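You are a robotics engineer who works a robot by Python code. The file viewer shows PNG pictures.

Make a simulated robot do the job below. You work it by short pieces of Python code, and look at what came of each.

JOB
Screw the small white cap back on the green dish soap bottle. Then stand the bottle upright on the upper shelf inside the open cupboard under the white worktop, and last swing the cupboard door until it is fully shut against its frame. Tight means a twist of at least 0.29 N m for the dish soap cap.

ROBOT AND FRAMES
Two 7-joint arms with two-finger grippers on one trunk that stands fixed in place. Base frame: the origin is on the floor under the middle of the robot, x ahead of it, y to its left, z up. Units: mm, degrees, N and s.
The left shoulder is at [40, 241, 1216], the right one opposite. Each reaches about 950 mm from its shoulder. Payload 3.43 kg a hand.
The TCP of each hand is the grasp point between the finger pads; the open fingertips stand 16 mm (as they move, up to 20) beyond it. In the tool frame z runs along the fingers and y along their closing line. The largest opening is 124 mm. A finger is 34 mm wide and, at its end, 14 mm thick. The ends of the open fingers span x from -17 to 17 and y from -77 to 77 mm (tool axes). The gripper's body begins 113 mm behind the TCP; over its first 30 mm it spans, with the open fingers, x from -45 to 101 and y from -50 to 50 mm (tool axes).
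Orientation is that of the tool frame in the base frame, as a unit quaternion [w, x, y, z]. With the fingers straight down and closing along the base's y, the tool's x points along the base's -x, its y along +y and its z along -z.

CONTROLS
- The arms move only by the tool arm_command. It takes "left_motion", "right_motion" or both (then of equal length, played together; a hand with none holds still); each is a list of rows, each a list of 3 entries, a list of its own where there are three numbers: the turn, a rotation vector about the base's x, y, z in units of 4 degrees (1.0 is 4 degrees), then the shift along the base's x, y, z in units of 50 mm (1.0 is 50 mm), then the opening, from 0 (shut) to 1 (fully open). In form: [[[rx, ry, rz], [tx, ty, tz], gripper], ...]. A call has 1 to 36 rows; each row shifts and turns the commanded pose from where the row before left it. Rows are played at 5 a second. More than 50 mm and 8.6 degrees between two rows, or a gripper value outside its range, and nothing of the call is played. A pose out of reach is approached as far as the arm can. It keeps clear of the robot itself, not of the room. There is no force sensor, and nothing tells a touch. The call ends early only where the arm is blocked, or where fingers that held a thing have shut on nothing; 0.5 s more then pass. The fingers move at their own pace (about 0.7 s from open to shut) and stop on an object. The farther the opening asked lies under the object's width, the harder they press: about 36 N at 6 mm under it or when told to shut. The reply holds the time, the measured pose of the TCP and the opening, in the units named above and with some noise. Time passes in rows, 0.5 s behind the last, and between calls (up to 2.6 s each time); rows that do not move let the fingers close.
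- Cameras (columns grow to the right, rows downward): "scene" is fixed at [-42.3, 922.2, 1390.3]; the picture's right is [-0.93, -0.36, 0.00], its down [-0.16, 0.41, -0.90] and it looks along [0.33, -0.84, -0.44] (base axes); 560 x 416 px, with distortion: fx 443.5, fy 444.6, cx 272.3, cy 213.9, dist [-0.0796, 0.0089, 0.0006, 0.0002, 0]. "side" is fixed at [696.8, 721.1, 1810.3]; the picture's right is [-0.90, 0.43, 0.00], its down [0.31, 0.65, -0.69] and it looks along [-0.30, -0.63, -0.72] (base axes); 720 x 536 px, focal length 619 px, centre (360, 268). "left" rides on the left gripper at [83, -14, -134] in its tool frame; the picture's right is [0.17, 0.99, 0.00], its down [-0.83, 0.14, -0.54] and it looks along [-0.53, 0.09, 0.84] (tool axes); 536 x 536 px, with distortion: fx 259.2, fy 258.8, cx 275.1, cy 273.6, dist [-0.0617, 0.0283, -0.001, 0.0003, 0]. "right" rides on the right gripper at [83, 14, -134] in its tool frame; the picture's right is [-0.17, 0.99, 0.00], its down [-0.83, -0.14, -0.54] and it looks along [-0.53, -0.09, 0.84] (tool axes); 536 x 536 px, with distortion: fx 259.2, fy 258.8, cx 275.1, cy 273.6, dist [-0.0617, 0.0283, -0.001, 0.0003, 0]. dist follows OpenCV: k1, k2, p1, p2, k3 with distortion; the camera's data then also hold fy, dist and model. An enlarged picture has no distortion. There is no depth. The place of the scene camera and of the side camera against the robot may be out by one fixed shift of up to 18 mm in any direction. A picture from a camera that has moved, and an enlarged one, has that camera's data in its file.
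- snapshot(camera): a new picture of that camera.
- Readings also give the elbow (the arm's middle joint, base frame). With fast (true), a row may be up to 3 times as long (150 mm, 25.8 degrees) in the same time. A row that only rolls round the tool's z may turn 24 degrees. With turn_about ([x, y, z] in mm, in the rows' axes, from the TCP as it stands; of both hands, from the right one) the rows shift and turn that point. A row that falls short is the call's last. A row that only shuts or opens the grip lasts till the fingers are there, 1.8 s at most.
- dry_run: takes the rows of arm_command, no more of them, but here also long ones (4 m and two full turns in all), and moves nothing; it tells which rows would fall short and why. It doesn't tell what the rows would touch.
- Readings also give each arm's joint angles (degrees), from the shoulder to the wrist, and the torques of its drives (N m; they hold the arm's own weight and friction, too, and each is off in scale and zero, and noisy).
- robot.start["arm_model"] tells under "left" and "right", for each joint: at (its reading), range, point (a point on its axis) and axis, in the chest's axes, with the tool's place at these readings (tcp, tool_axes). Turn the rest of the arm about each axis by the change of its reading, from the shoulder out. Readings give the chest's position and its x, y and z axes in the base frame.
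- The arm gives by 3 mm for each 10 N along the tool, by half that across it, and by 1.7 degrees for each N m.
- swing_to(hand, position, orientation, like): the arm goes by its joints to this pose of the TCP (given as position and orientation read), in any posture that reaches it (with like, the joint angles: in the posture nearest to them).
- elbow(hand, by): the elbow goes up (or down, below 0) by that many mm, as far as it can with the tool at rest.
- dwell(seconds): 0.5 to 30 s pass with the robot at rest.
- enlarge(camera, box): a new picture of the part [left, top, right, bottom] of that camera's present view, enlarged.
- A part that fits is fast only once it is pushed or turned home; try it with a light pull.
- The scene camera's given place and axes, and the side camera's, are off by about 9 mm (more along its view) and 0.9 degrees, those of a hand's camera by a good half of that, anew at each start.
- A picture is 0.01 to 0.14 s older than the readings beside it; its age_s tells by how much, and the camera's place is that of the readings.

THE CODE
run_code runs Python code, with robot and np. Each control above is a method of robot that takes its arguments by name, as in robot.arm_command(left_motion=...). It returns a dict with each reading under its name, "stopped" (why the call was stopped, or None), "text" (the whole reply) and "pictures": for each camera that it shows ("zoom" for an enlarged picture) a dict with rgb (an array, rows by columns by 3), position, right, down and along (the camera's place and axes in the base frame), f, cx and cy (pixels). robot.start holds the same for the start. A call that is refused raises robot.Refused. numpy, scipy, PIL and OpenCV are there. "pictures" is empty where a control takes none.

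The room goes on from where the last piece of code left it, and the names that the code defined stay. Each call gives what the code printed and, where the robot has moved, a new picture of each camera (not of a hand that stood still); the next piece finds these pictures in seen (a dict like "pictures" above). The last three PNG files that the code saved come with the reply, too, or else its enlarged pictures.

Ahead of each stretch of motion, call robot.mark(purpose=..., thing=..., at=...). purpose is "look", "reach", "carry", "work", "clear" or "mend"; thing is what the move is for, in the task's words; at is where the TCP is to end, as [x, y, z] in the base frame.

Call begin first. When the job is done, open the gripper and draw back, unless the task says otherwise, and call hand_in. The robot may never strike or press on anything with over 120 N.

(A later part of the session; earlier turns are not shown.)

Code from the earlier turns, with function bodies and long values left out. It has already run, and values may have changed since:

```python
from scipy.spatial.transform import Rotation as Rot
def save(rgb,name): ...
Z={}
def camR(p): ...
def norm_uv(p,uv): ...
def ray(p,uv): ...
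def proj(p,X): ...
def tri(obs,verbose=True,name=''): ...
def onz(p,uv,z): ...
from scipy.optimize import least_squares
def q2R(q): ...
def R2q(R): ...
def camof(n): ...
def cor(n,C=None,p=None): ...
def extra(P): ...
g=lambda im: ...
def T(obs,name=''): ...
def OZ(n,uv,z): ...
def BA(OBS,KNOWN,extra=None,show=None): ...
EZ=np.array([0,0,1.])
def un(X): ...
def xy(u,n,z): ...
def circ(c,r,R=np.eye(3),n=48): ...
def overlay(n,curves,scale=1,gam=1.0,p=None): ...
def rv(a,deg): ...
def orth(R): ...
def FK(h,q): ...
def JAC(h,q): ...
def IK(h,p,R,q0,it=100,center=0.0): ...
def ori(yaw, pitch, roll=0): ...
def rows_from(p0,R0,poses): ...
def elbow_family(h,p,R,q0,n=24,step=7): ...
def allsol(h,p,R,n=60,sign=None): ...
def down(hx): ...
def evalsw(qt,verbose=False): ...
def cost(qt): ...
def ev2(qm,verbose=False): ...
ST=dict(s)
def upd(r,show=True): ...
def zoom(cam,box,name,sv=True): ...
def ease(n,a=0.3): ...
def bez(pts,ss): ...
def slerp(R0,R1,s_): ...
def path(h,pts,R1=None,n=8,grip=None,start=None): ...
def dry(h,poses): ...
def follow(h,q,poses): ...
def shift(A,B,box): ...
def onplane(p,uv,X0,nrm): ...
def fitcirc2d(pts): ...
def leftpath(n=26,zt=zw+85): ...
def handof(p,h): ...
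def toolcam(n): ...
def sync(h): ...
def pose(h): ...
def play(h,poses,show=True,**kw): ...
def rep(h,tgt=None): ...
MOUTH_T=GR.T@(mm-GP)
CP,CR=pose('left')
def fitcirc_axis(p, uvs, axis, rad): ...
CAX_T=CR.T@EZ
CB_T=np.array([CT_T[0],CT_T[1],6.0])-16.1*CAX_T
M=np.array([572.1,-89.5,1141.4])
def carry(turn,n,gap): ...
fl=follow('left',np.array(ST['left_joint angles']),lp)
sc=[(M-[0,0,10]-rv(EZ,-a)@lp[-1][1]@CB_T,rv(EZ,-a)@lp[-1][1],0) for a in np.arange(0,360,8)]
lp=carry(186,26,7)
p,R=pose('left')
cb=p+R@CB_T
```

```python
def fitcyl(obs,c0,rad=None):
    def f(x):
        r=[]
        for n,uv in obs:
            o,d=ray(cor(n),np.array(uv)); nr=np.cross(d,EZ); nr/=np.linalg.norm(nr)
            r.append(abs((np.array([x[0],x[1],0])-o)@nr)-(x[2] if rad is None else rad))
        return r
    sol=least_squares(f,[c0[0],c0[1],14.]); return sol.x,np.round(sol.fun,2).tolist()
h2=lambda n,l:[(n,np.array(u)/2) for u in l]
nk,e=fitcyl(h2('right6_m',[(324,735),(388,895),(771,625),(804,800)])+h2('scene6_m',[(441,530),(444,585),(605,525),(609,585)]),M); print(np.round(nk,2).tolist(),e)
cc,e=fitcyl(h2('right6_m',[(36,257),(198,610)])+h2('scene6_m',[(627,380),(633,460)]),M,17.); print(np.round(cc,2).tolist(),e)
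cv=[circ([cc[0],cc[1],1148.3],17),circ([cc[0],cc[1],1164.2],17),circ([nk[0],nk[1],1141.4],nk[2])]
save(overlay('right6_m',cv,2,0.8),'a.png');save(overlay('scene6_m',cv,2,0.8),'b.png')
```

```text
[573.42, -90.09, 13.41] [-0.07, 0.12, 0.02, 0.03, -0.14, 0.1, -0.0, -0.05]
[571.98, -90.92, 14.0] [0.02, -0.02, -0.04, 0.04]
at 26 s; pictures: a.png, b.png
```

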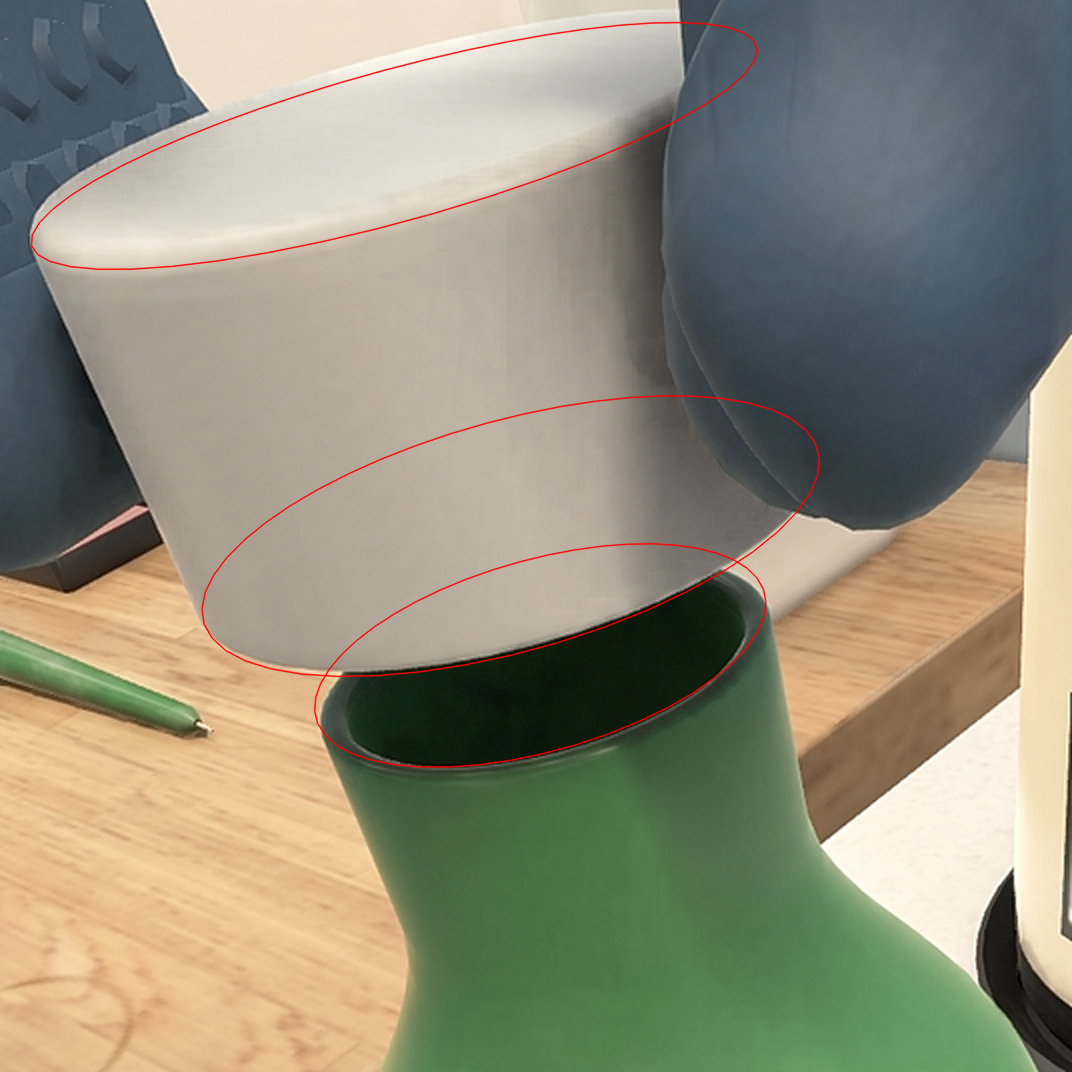

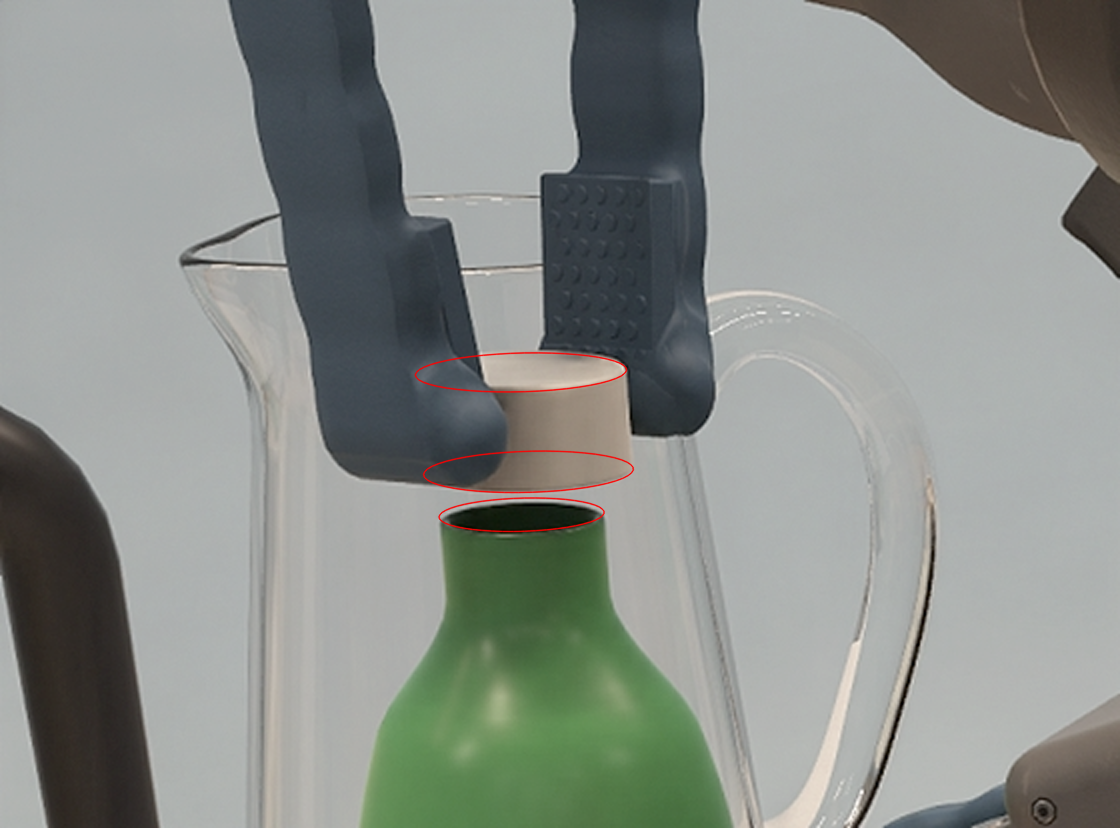

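```python
print(ST['right_joint torques'],ST['right_position'])
p,R=pose('left'); cb=p+R@CB_T
Rl=Rot.from_rotvec(np.cross(R@CAX_T,EZ)).as_matrix()@R
cb1=cb+[1.4,0.8,-19.5]; p1=cb1-Rl@CB_T
lp=[(p+(p1-p)*np.array([a,a,b]),slerp(R,Rl,a),0.) for a,b in[(.7,.12),(1,.35),(1,.6),(1,.85),(1,1)]]
robot.mark(purpose='carry',thing='small white cap',at=p1.tolist())
r=play('left',lp); print(ST['right_joint torques'],ST['right_position'])
CMDL=pose('left')
def look(tag):
    pl=robot.snapshot(camera='left')['pictures']['left']; pr=robot.snapshot(camera='right')['pictures']['right']
    p,R=handof(pl,'left'); p2,R2=handof(pr,'right'); print('cap bottom',p+R@CB_T,'mouth',p2+R2@MOUTH_T)
    a=zoom('right',[140,45,310,215],'right%s_m'%tag,False); b=zoom('scene',[160,60,230,110],'scene%s_m'%tag,False); c=zoom('left',[228,205,318,295],'left%s_c'%tag,False)
    save(np.hstack([a['rgb'],c['rgb']]),'a.png'); save(np.hstack([np.pad(b['rgb'],((0,122),(0,0),(0,0))),pr['rgb']]),'b.png')
look(7)
```

```text
[18.29, 0.65, 10.36, 3.46, -2.09, -0.63, -0.03] [573.2, -89.3, 1056.9]
t 27.7 stopped None left [ 573.2  -90.2 1155.6] w 33.9 q [103.5, -8.2, -78.1, 47.6, -137.9, 138.7, 171.6] tau [27.68, 2.21, 4.07, -0.44, 0.07, -0.1, -0.02] elbow [386.9, 159.2, 1304.2]
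   err [ 0.1 -0.4  4.8] [0.14, -0.34, 0.08]
[22.04, -0.5, 13.06, 4.83, -3.46, -0.94, -0.12] [572.2, -90.2, 1053.9]
cap bottom [ 571.8  -89.6 1132.5] mouth [ 572.6  -89.1 1137.8]
at 28 s; pictures: scene, left, side, a.png, b.png
```

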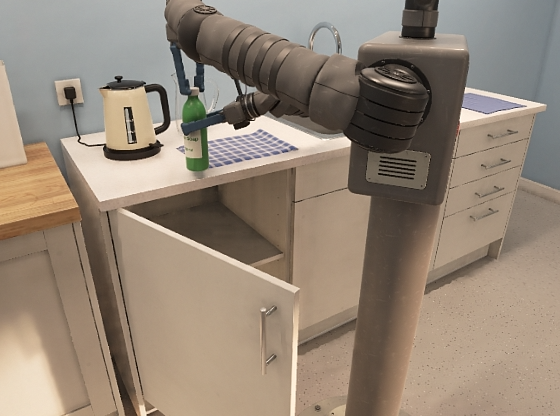

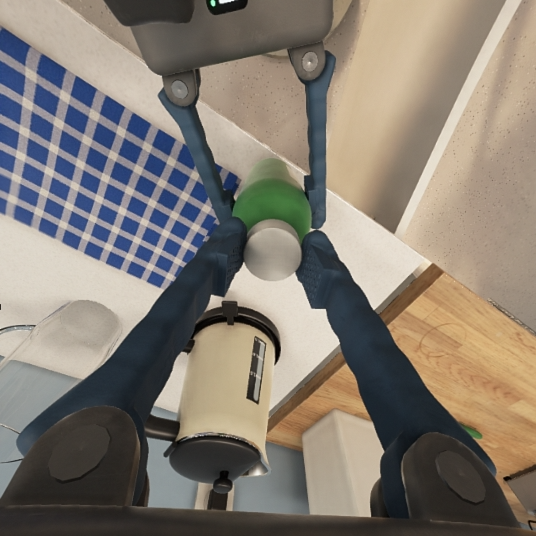

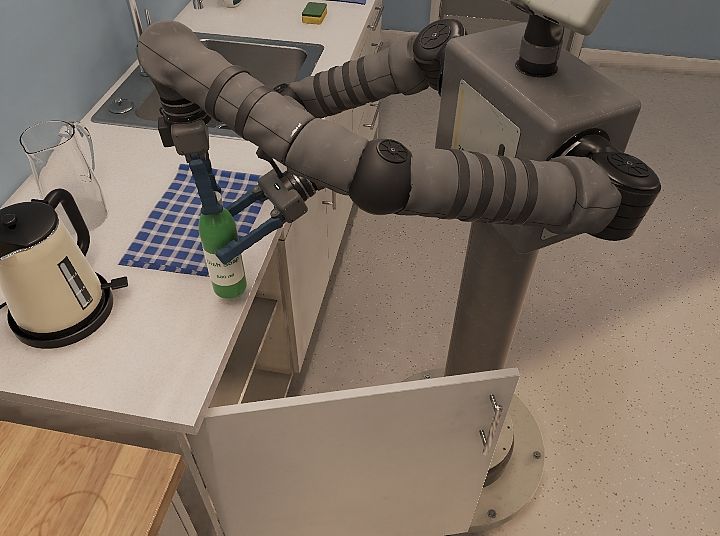

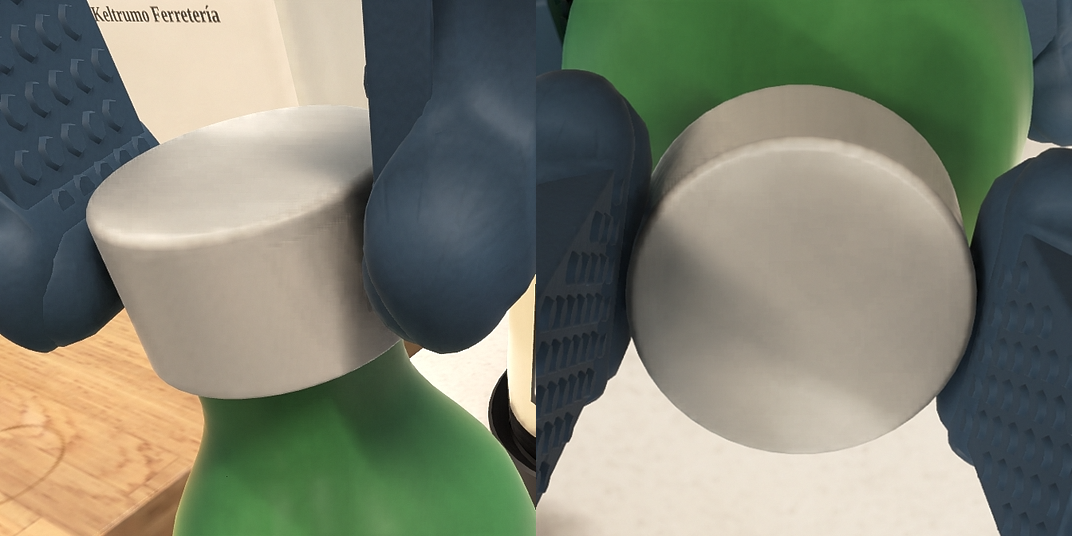

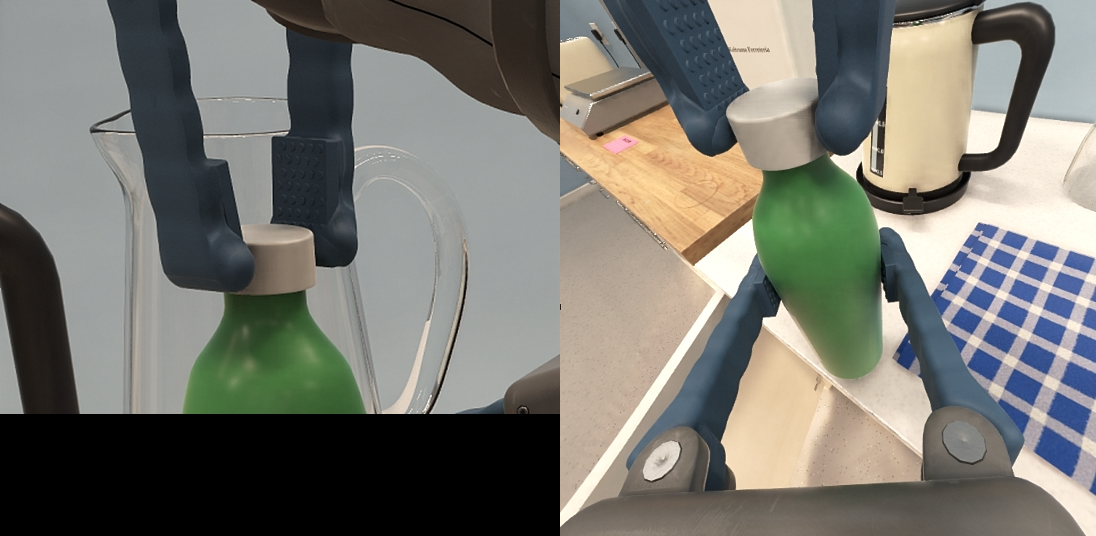

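```python
TURN=0
def screw(deg,dz,first=False):
    global TURN
    p,R=pose('left'); c=p+R@CB_T; n=int(np.ceil(deg/8.3)); out=[]
    for i in range(1,n+1):
        R_=rv(EZ,-deg*i/n)@R; out.append((c+[0,0,dz*i/n]-R_@CB_T,R_,0.))
    robot.mark(purpose='work',thing='small white cap',at=out[-1][0].tolist())
    r=play('left',out); TURN+=deg; print('turn',TURN,'right',ST['right_joint torques'],ST['right_position'],[l for l in r['text'].split('\n') if 'allow' in l])
    return r
screw(205,-0.5); look(8)
```

```text
t 33.3 stopped None left [ 572.   -91.1 1154.8] w 33.9 q [111.1, -3.0, -93.2, 57.9, -110.3, 116.9, -16.1] tau [27.66, 2.1, 4.52, -1.03, 0.37, -0.16, -0.14] elbow [382.0, 191.0, 1343.3]
   err [ 0.3 -1.9  4.5] [0.35, 0.06, 0.22]
turn 205 right [21.67, -0.55, 12.87, 5.72, -3.68, -0.58, -0.05] [572.8, -92.0, 1055.1] ["left joints allow a turn about the tool's z of: [150.0, -210.0]"]
cap bottom [ 575.2  -90.5 1131.9] mouth [ 572.1  -88.8 1140.4]
at 33 s; pictures: scene, left, side, a.png, b.png
```

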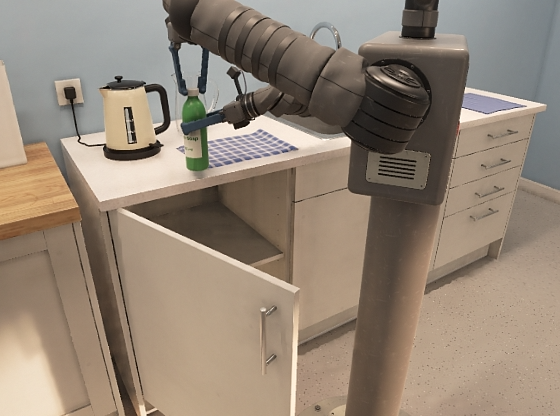

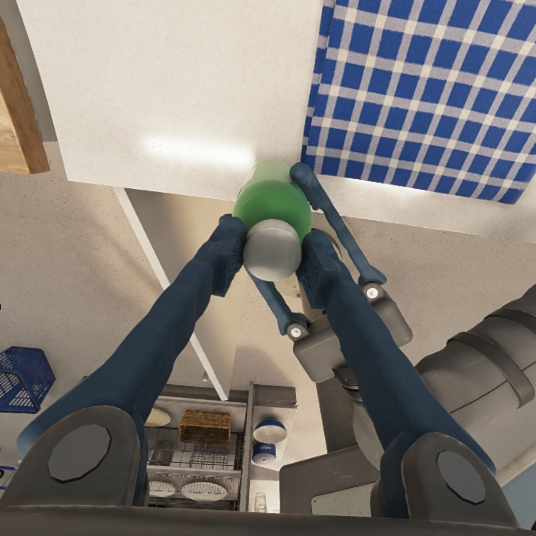

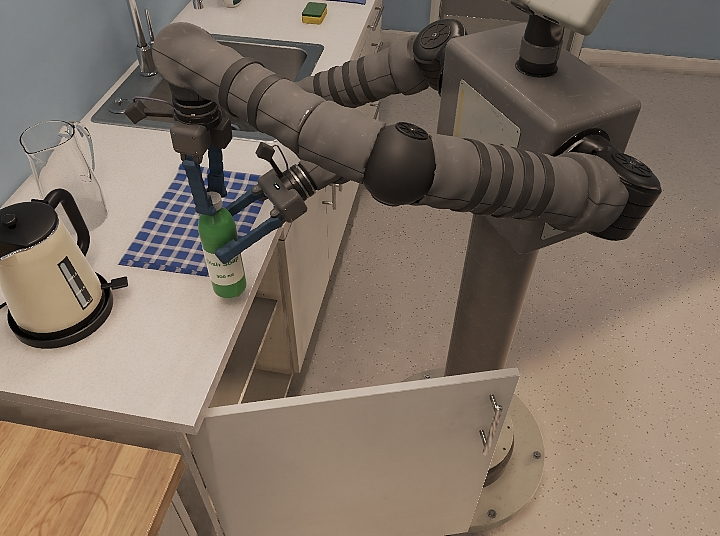

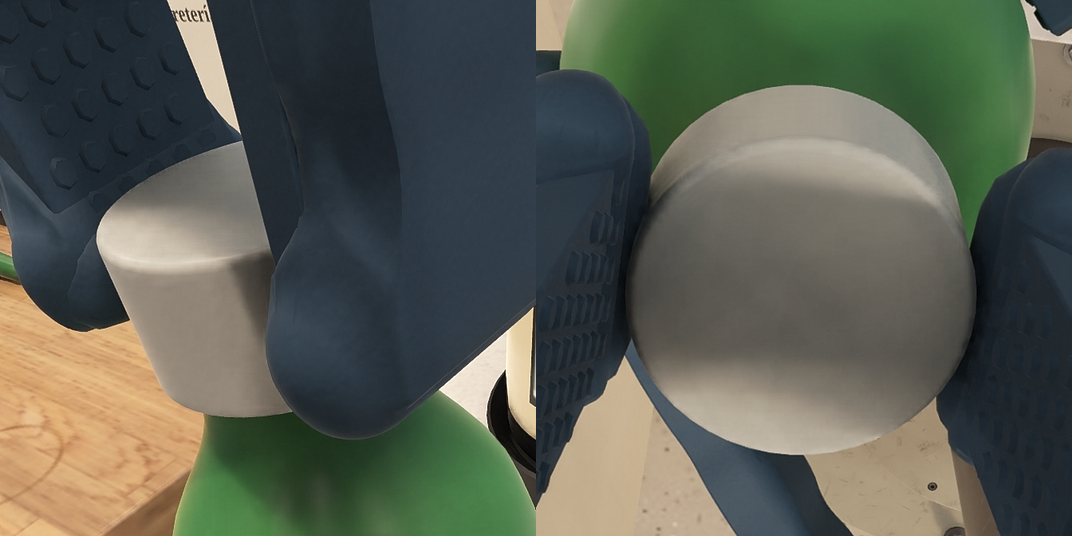

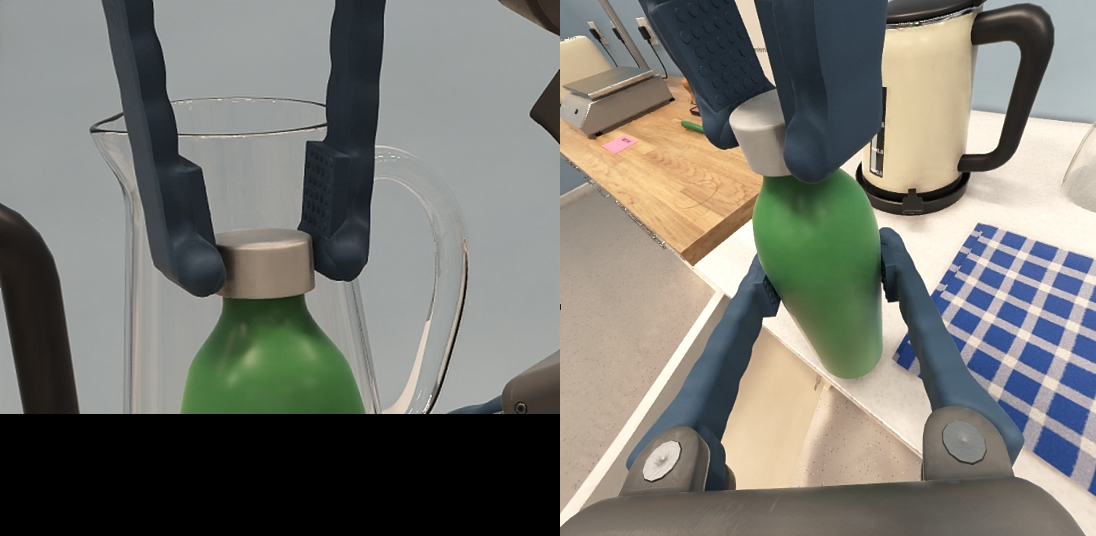

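```python
screw(66,-0.3)
if abs(ST['left_joint torques'][6])<0.25 and not ST['stopped']:
    screw(41,-0.3)
look(9)
```

```text
t 35.5 stopped None left [ 572.6  -89.9 1154.5] w 33.9 q [112.7, -3.6, -97.5, 55.1, -102.7, 114.8, -83.8] tau [28.8, 3.23, 4.3, -2.19, 0.29, 0.04, -0.05] elbow [375.3, 187.7, 1352.7]
   err [ 0.1 -1.   4.5] [0.1, -0.52, 0.27]
turn 271 right [20.71, 0.33, 12.53, 4.99, -3.47, -0.83, -0.12] [572.7, -91.7, 1055.5] ["left joints allow a turn about the tool's z of: [80.0, -270.0]"]
t 37.0 stopped None left [ 575.1  -89.8 1153.3] w 33.9 q [113.8, -5.8, -101.1, 51.1, -99.4, 116.3, -128.6] tau [28.86, 3.78, 3.34, -2.39, -0.23, 0.19, -0.02] elbow [372.1, 171.6, 1355.6]
   err [ 2.2 -0.6  3.6] [-0.16, -0.3, -0.02]
turn 312 right [21.48, 0.64, 12.71, 4.26, -3.56, -1.28, -0.14] [573.6, -90.2, 1055.1] ["left joints allow a turn about the tool's z of: [40.0, -310.0]"]
cap bottom [ 572.3  -90.1 1130.6] mouth [ 572.5  -90.1 1139.9]
at 37 s; pictures: scene, left, side, a.png, b.png
```

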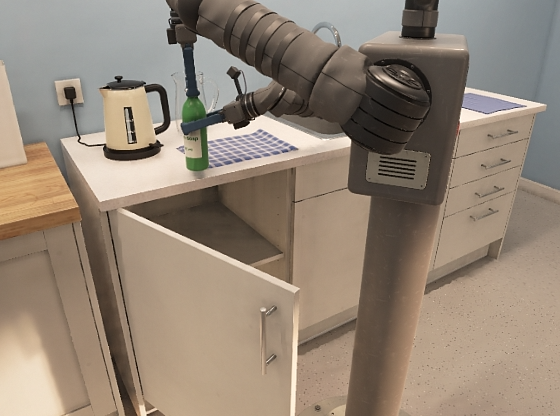

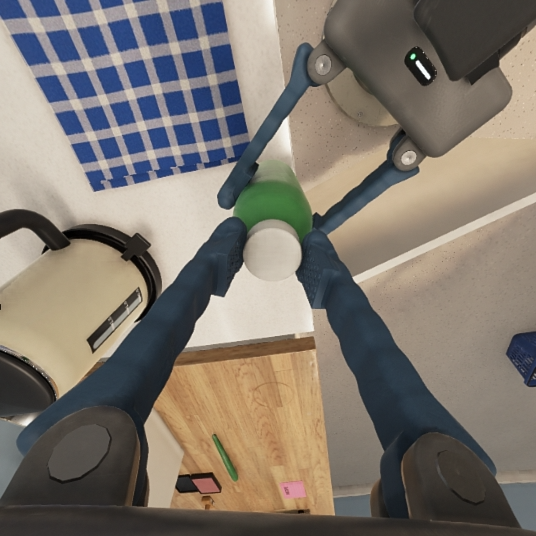

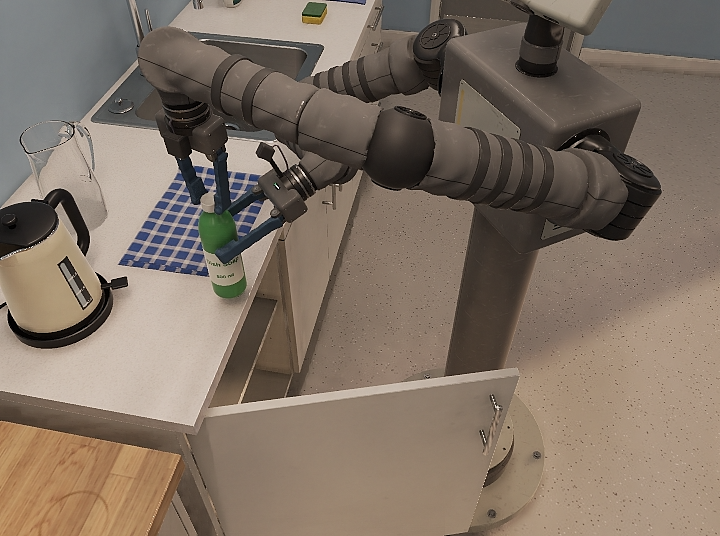

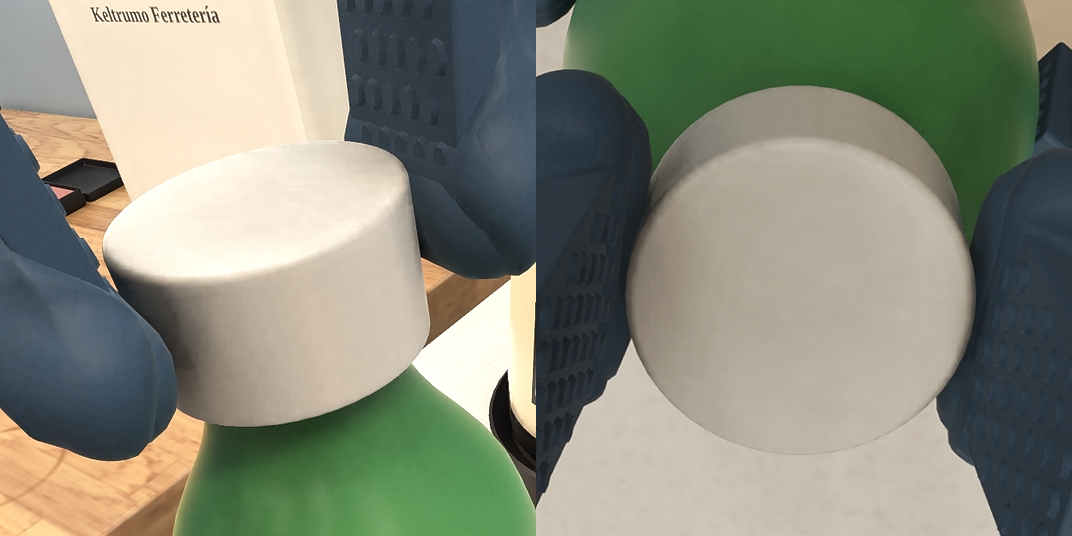

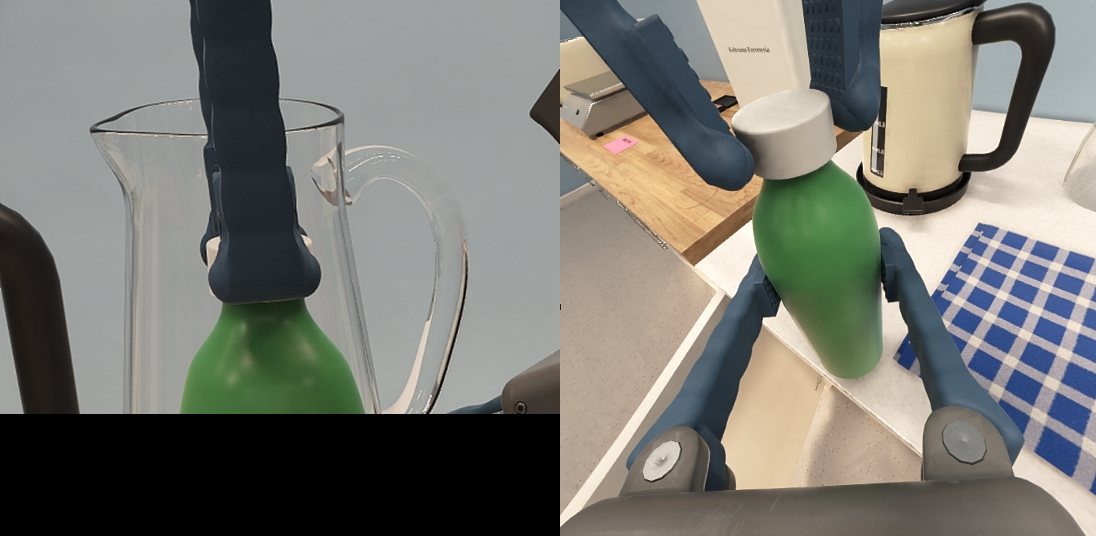

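```python
screw(36,2.5); look(10)
```

```text
t 38.6 stopped None left [ 572.7  -91.7 1153. ] w 33.9 q [114.9, -7.9, -104.2, 48.2, -97.7, 117.7, -166.9] tau [32.09, 5.37, 4.35, -2.83, 0.19, -0.04, -0.06] elbow [368.6, 162.1, 1358.7]
   err [-0.4 -2.1  0.8] [-0.1, -0.12, 0.04]
turn 348 right [19.32, 0.43, 10.47, 3.85, -2.18, -0.68, -0.12] [572.5, -91.0, 1056.9] ["left joints allow a turn about the tool's z of: [0.0, -360.0]"]
cap bottom [ 572.7  -90.  1131.8] mouth [ 572.7  -90.5 1140.7]
at 39 s; pictures: scene, left, side, a.png, b.png
```

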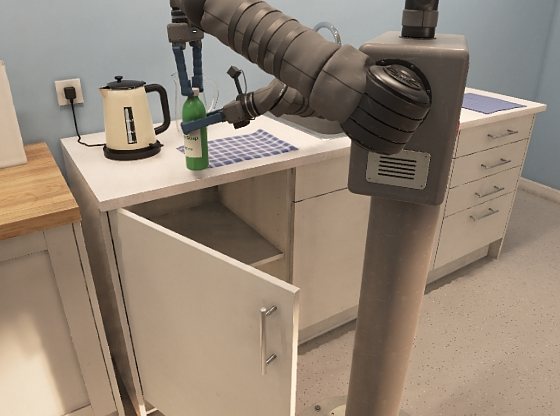

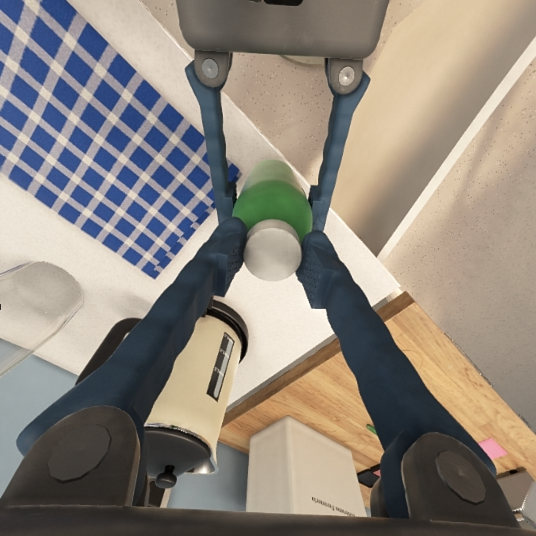

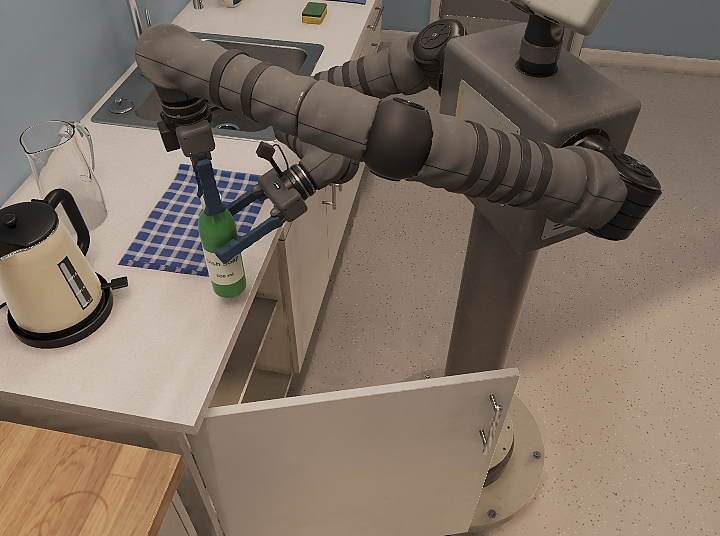

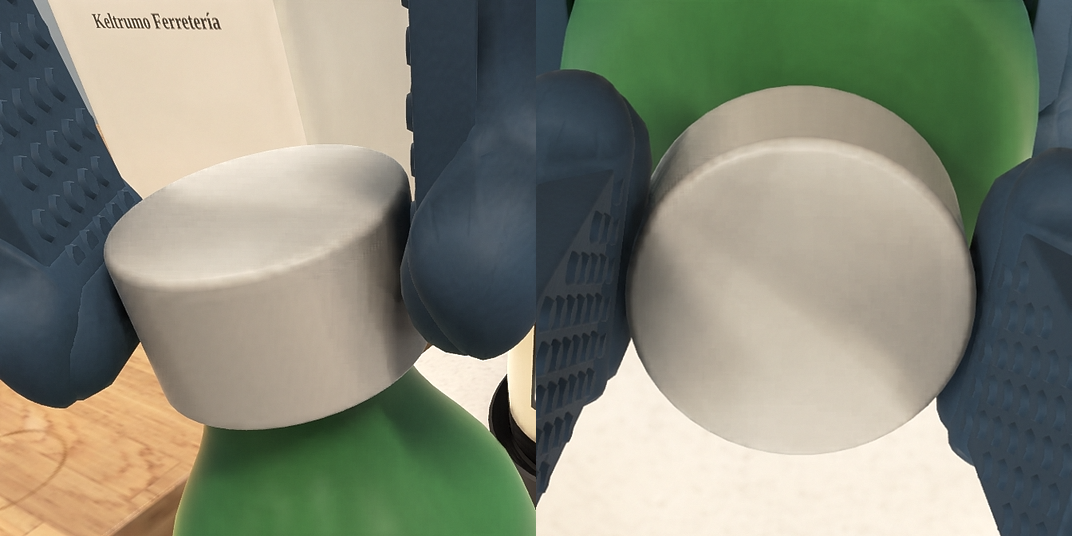

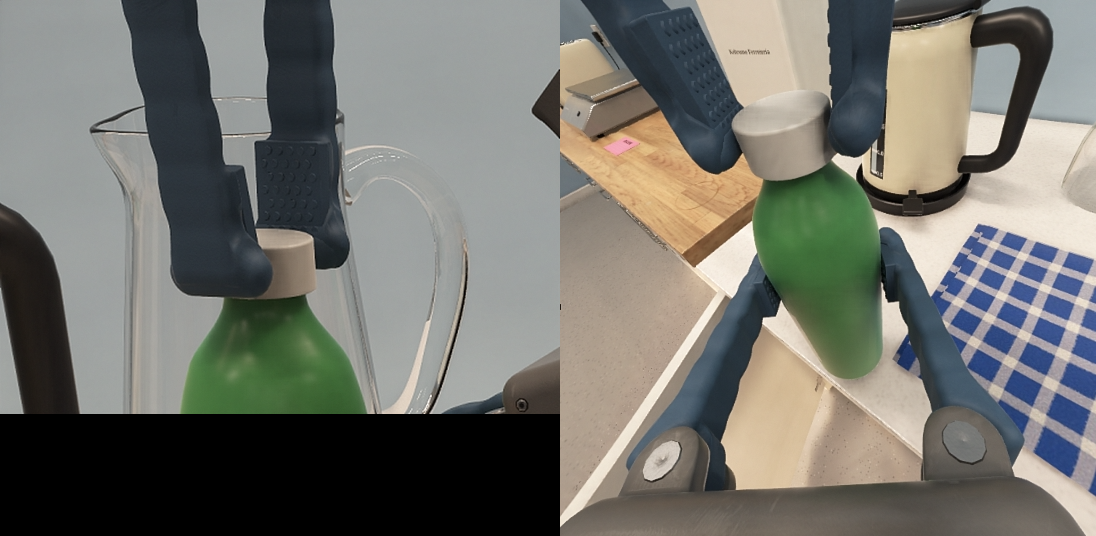

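```python
p,R=pose('left'); c=p+R@CB_T
Rv=Rot.from_rotvec(np.cross(R[:,2],-EZ)).as_matrix()@R; pv=np.array([572.6,-90.0,c[2]+21.5]); print(p,c,pv)
go=58/124
lp=[(p,R,go),(pv,Rv,go)]+[(pv,rv(EZ,328*s_)@Rv,go) for s_ in ease(17,0.15)]
lp+=[(pv,lp[-1][1],0.33),(pv,lp[-1][1],0.)]
if dry('left',lp):
    robot.mark(purpose='work',thing='small white cap',at=pv.tolist())
    r=play('left',lp); CB_T=np.array([0,0,21.5]); print(ST['right_joint torques'],[l for l in r['text'].split('\n') if 'allow' in l]); look(11)
```

```text
[ 573.1  -89.6 1152.2] [ 572.3  -89.6 1130.2] [ 572.6  -90.  1151.7]
dry: every row is in reach
t 44.4 stopped None left [ 573.5  -91.3 1152.6] w 33.7 q [103.4, -6.0, -78.8, 52.8, -134.7, 133.9, 157.3] tau [33.07, 2.3, 5.42, -0.99, 0.02, 0.07, 0.0] elbow [388.0, 173.7, 1307.9]
   err [ 0.9 -1.3  0.9] [0.04, -0.25, -0.07]
[18.37, 0.88, 10.31, 3.52, -1.84, -0.31, -0.18] ["left joints allow a turn about the tool's z of: [330.0, -20.0]"]
cap bottom [ 573.8  -90.6 1130.8] mouth [ 572.7  -90.3 1140.6]
at 44 s; pictures: scene, left, side, a.png, b.png
```

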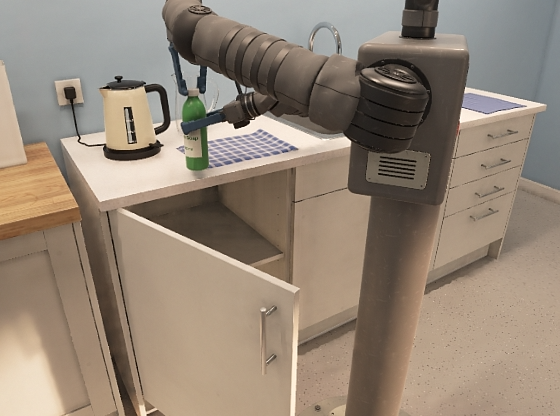

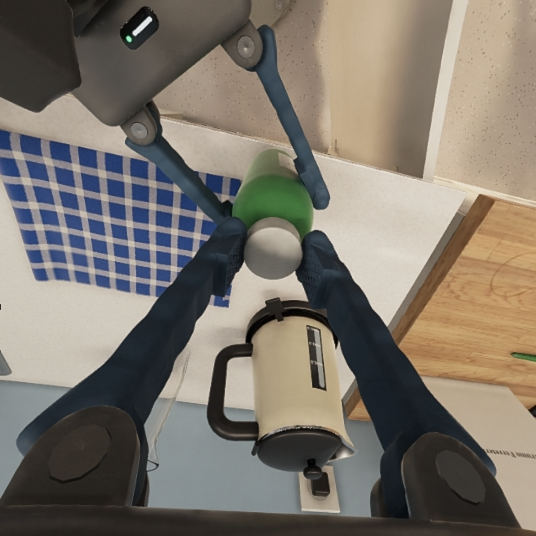

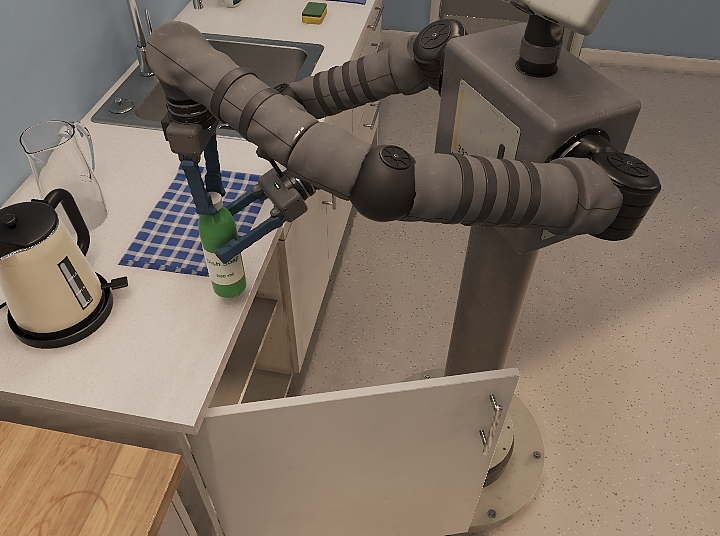

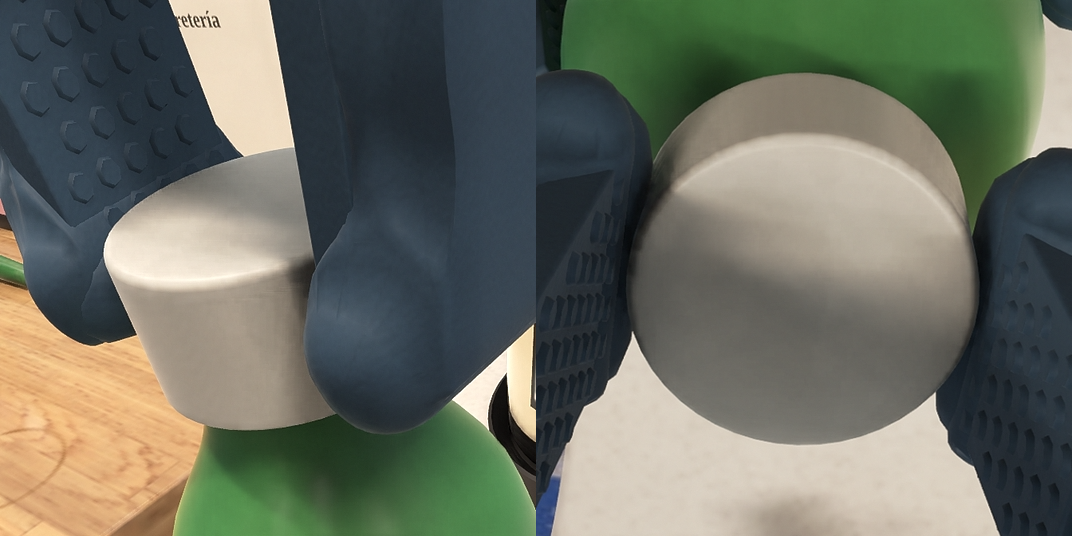

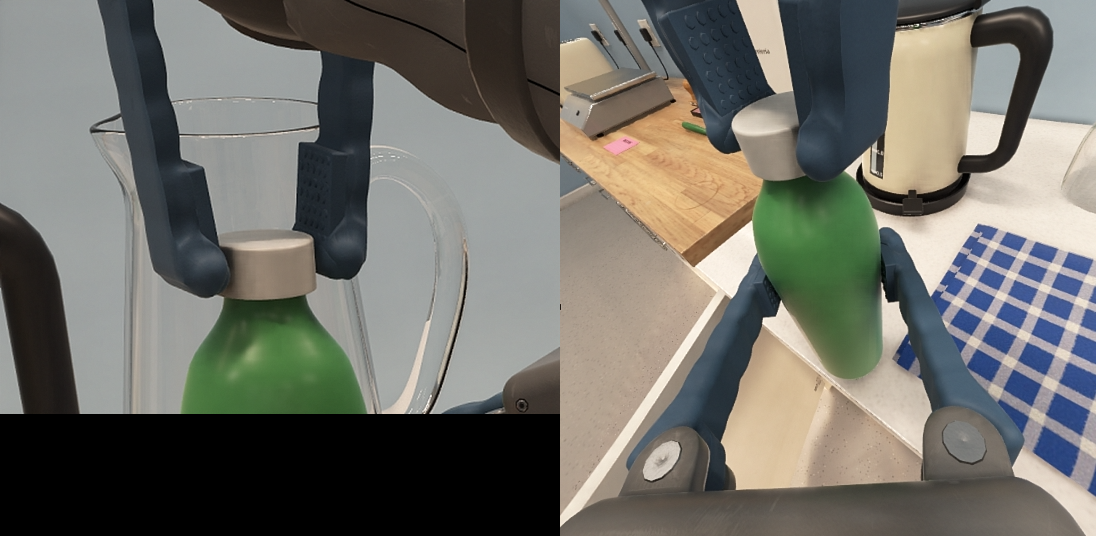

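```python
for i in range(8):
    screw(41,-0.4)
    if ST['stopped'] or abs(ST['left_joint torques'][6])>0.17: break
look(12)
```

```text
t 45.9 stopped None left [ 572.3  -92.  1152.8] w 33.7 q [105.8, -5.6, -83.8, 52.9, -126.6, 129.2, 119.4] tau [32.2, 3.82, 4.81, -0.97, -0.33, -0.26, -0.08] elbow [387.9, 174.7, 1316.2]
   err [-0.3 -2.   1.5] [-0.14, -0.18, -0.08]
turn 389 right [18.57, 1.16, 10.89, 4.17, -2.45, -0.64, -0.03] [572.7, -90.6, 1056.4] ["left joints allow a turn about the tool's z of: [290.0, -70.0]"]
t 47.4 stopped None left [ 572.4  -91.9 1152.3] w 33.7 q [108.0, -5.4, -88.3, 53.0, -119.5, 125.5, 80.4] tau [32.09, 4.26, 5.06, -1.78, -0.43, -0.31, -0.08] elbow [381.9, 173.4, 1326.5]
   err [-0.2 -1.9  1.4] [-0.06, 0.1, 0.07]
turn 430 right [18.57, 1.04, 10.71, 4.56, -2.4, -0.7, 0.0] [572.9, -90.7, 1056.5] ["left joints allow a turn about the tool's z of: [250.0, -110.0]"]
t 48.9 stopped None left [ 572.   -91.8 1151.2] w 33.7 q [109.1, -5.2, -90.6, 53.4, -115.8, 123.4, 40.2] tau [33.42, 4.53, 5.22, -1.95, -0.14, -0.31, -0.07] elbow [382.8, 174.7, 1336.5]
   err [-0.6 -1.8  0.7] [-0.07, 0.34, -0.18]
turn 471 right [18.04, -0.04, 10.48, 4.44, -2.14, -0.4, 0.06] [572.8, -91.0, 1056.7] ["left joints allow a turn about the tool's z of: [210.0, -140.0]"]
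t 50.5 stopped None left [ 571.8  -91.1 1151.2] w 33.7 q [110.9, -5.7, -94.6, 52.4, -110.4, 120.9, -0.7] tau [32.68, 4.58, 5.19, -2.6, -0.38, -0.63, -0.17] elbow [378.7, 173.8, 1344.2]
   err [-0.8 -1.1  1.1] [-0.02, 0.58, -0.19]
turn 512 right [18.75, -1.22, 10.34, 5.07, -1.97, -0.27, -0.1] [574.9, -90.5, 1057.2] ["left joints allow a turn about the tool's z of: [170.0, -180.0]"]
t 52.1 stopped None left [ 573.5  -91.8 1149.8] w 34.7 q [112.3, -6.1, -97.6, 52.2, -106.4, 118.6, -40.1] tau [31.23, 4.13, 4.85, -2.06, -0.17, -0.31, -0.5] elbow [376.7, 170.7, 1350.9]
   err [ 0.9 -1.8  0.1] [0.07, 0.36, 0.75]
turn 553 right [19.47, 0.78, 11.04, 4.8, -2.64, -0.44, -0.29] [571.9, -90.0, 1055.5] ["left joints allow a turn about the tool's z of: [130.0, -230.0]"]
cap bottom [ 573.6  -90.4 1128.1] mouth [ 571.6  -89.8 1141.1]
at 52 s; pictures: scene, left, side, a.png, b.png
```

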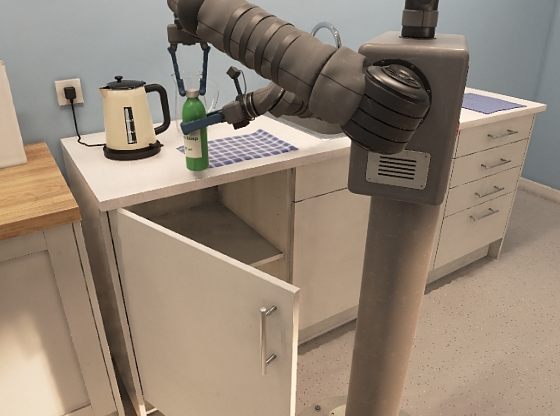

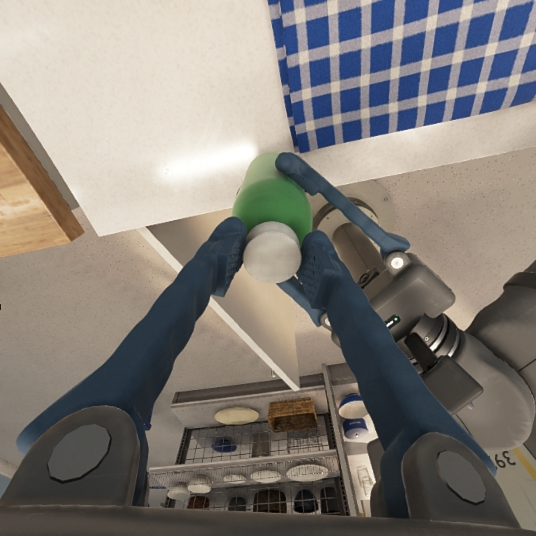

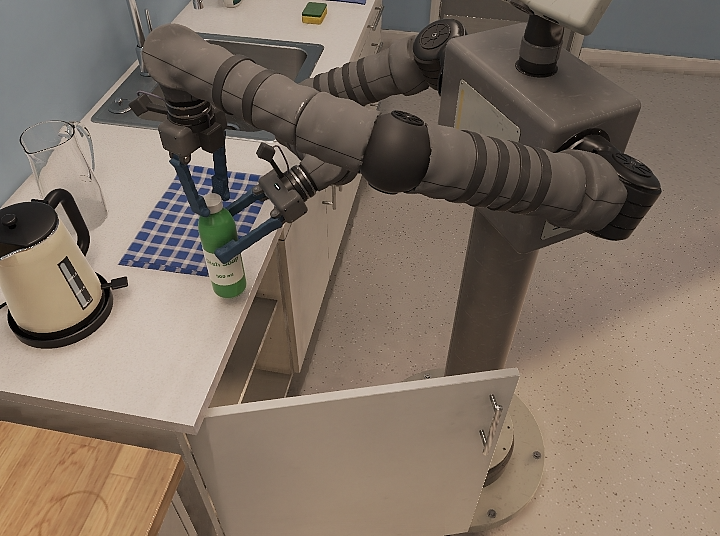

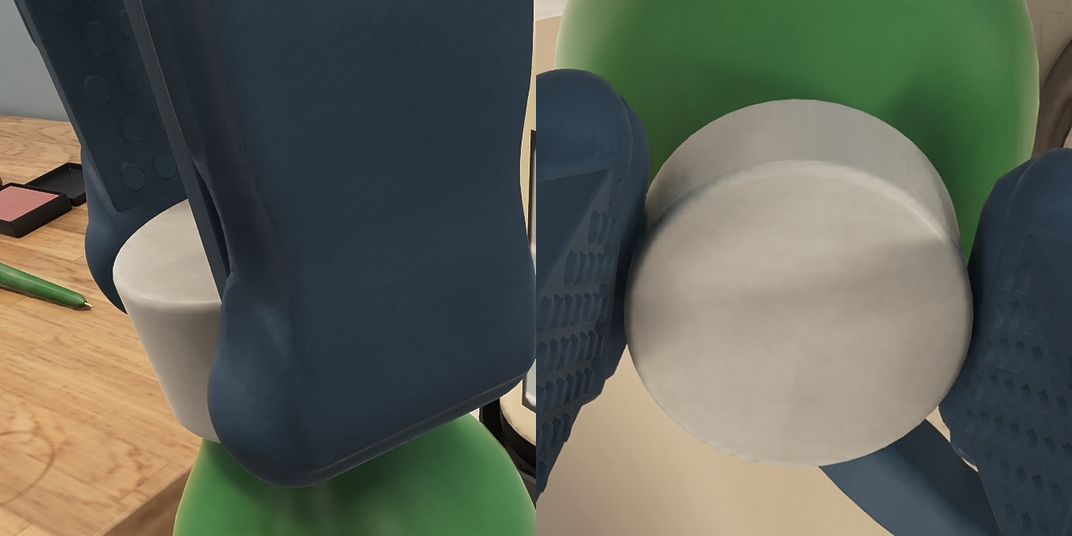

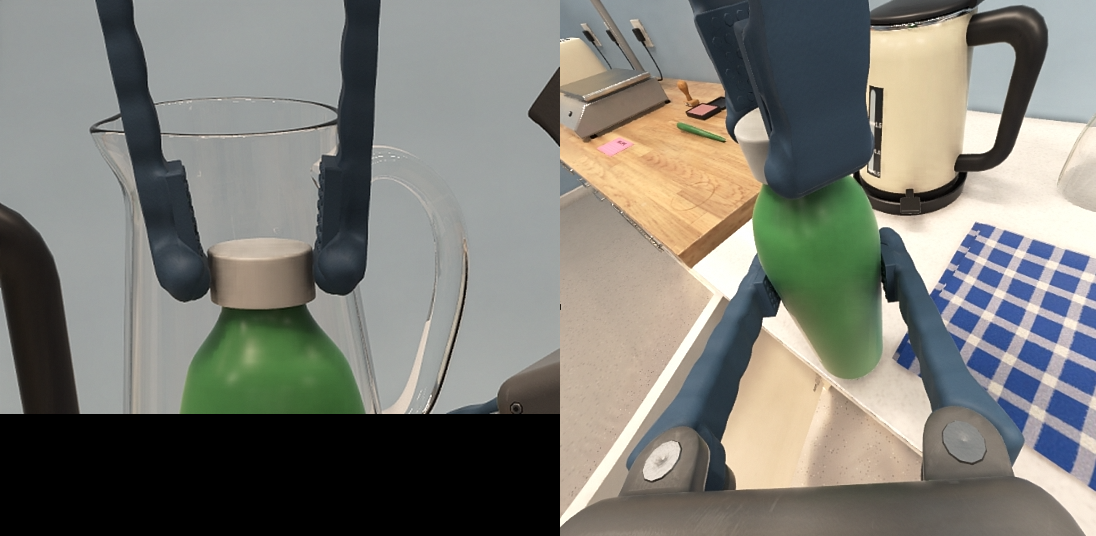

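```python
screw(6,0); look(13)
a=zoom('side',[165,185,285,305],'side13_b',False)
save(np.hstack([Z['side3_b']['rgb'][:,200:520],a['rgb'][:,200:520]]),'c.png')
```

```text
t 52.9 stopped None left [ 573.1  -91.3 1150.1] w 34.0 q [112.6, -5.9, -98.0, 52.4, -105.8, 118.3, -45.9] tau [31.97, 3.38, 4.71, -2.27, 0.02, -0.17, -0.35] elbow [371.9, 172.8, 1348.2]
   err [ 0.5 -1.3  0.4] [0.28, 0.23, 0.63]
turn 559 right [19.52, 0.67, 10.8, 4.35, -2.47, -0.39, -0.24] [571.9, -90.0, 1055.9] ["left joints allow a turn about the tool's z of: [120.0, -240.0]"]
cap bottom [ 574.3  -90.7 1127.9] mouth [ 572.4  -89.3 1140.6]
at 53 s; pictures: scene, left, side, a.png, b.png, c.png
```

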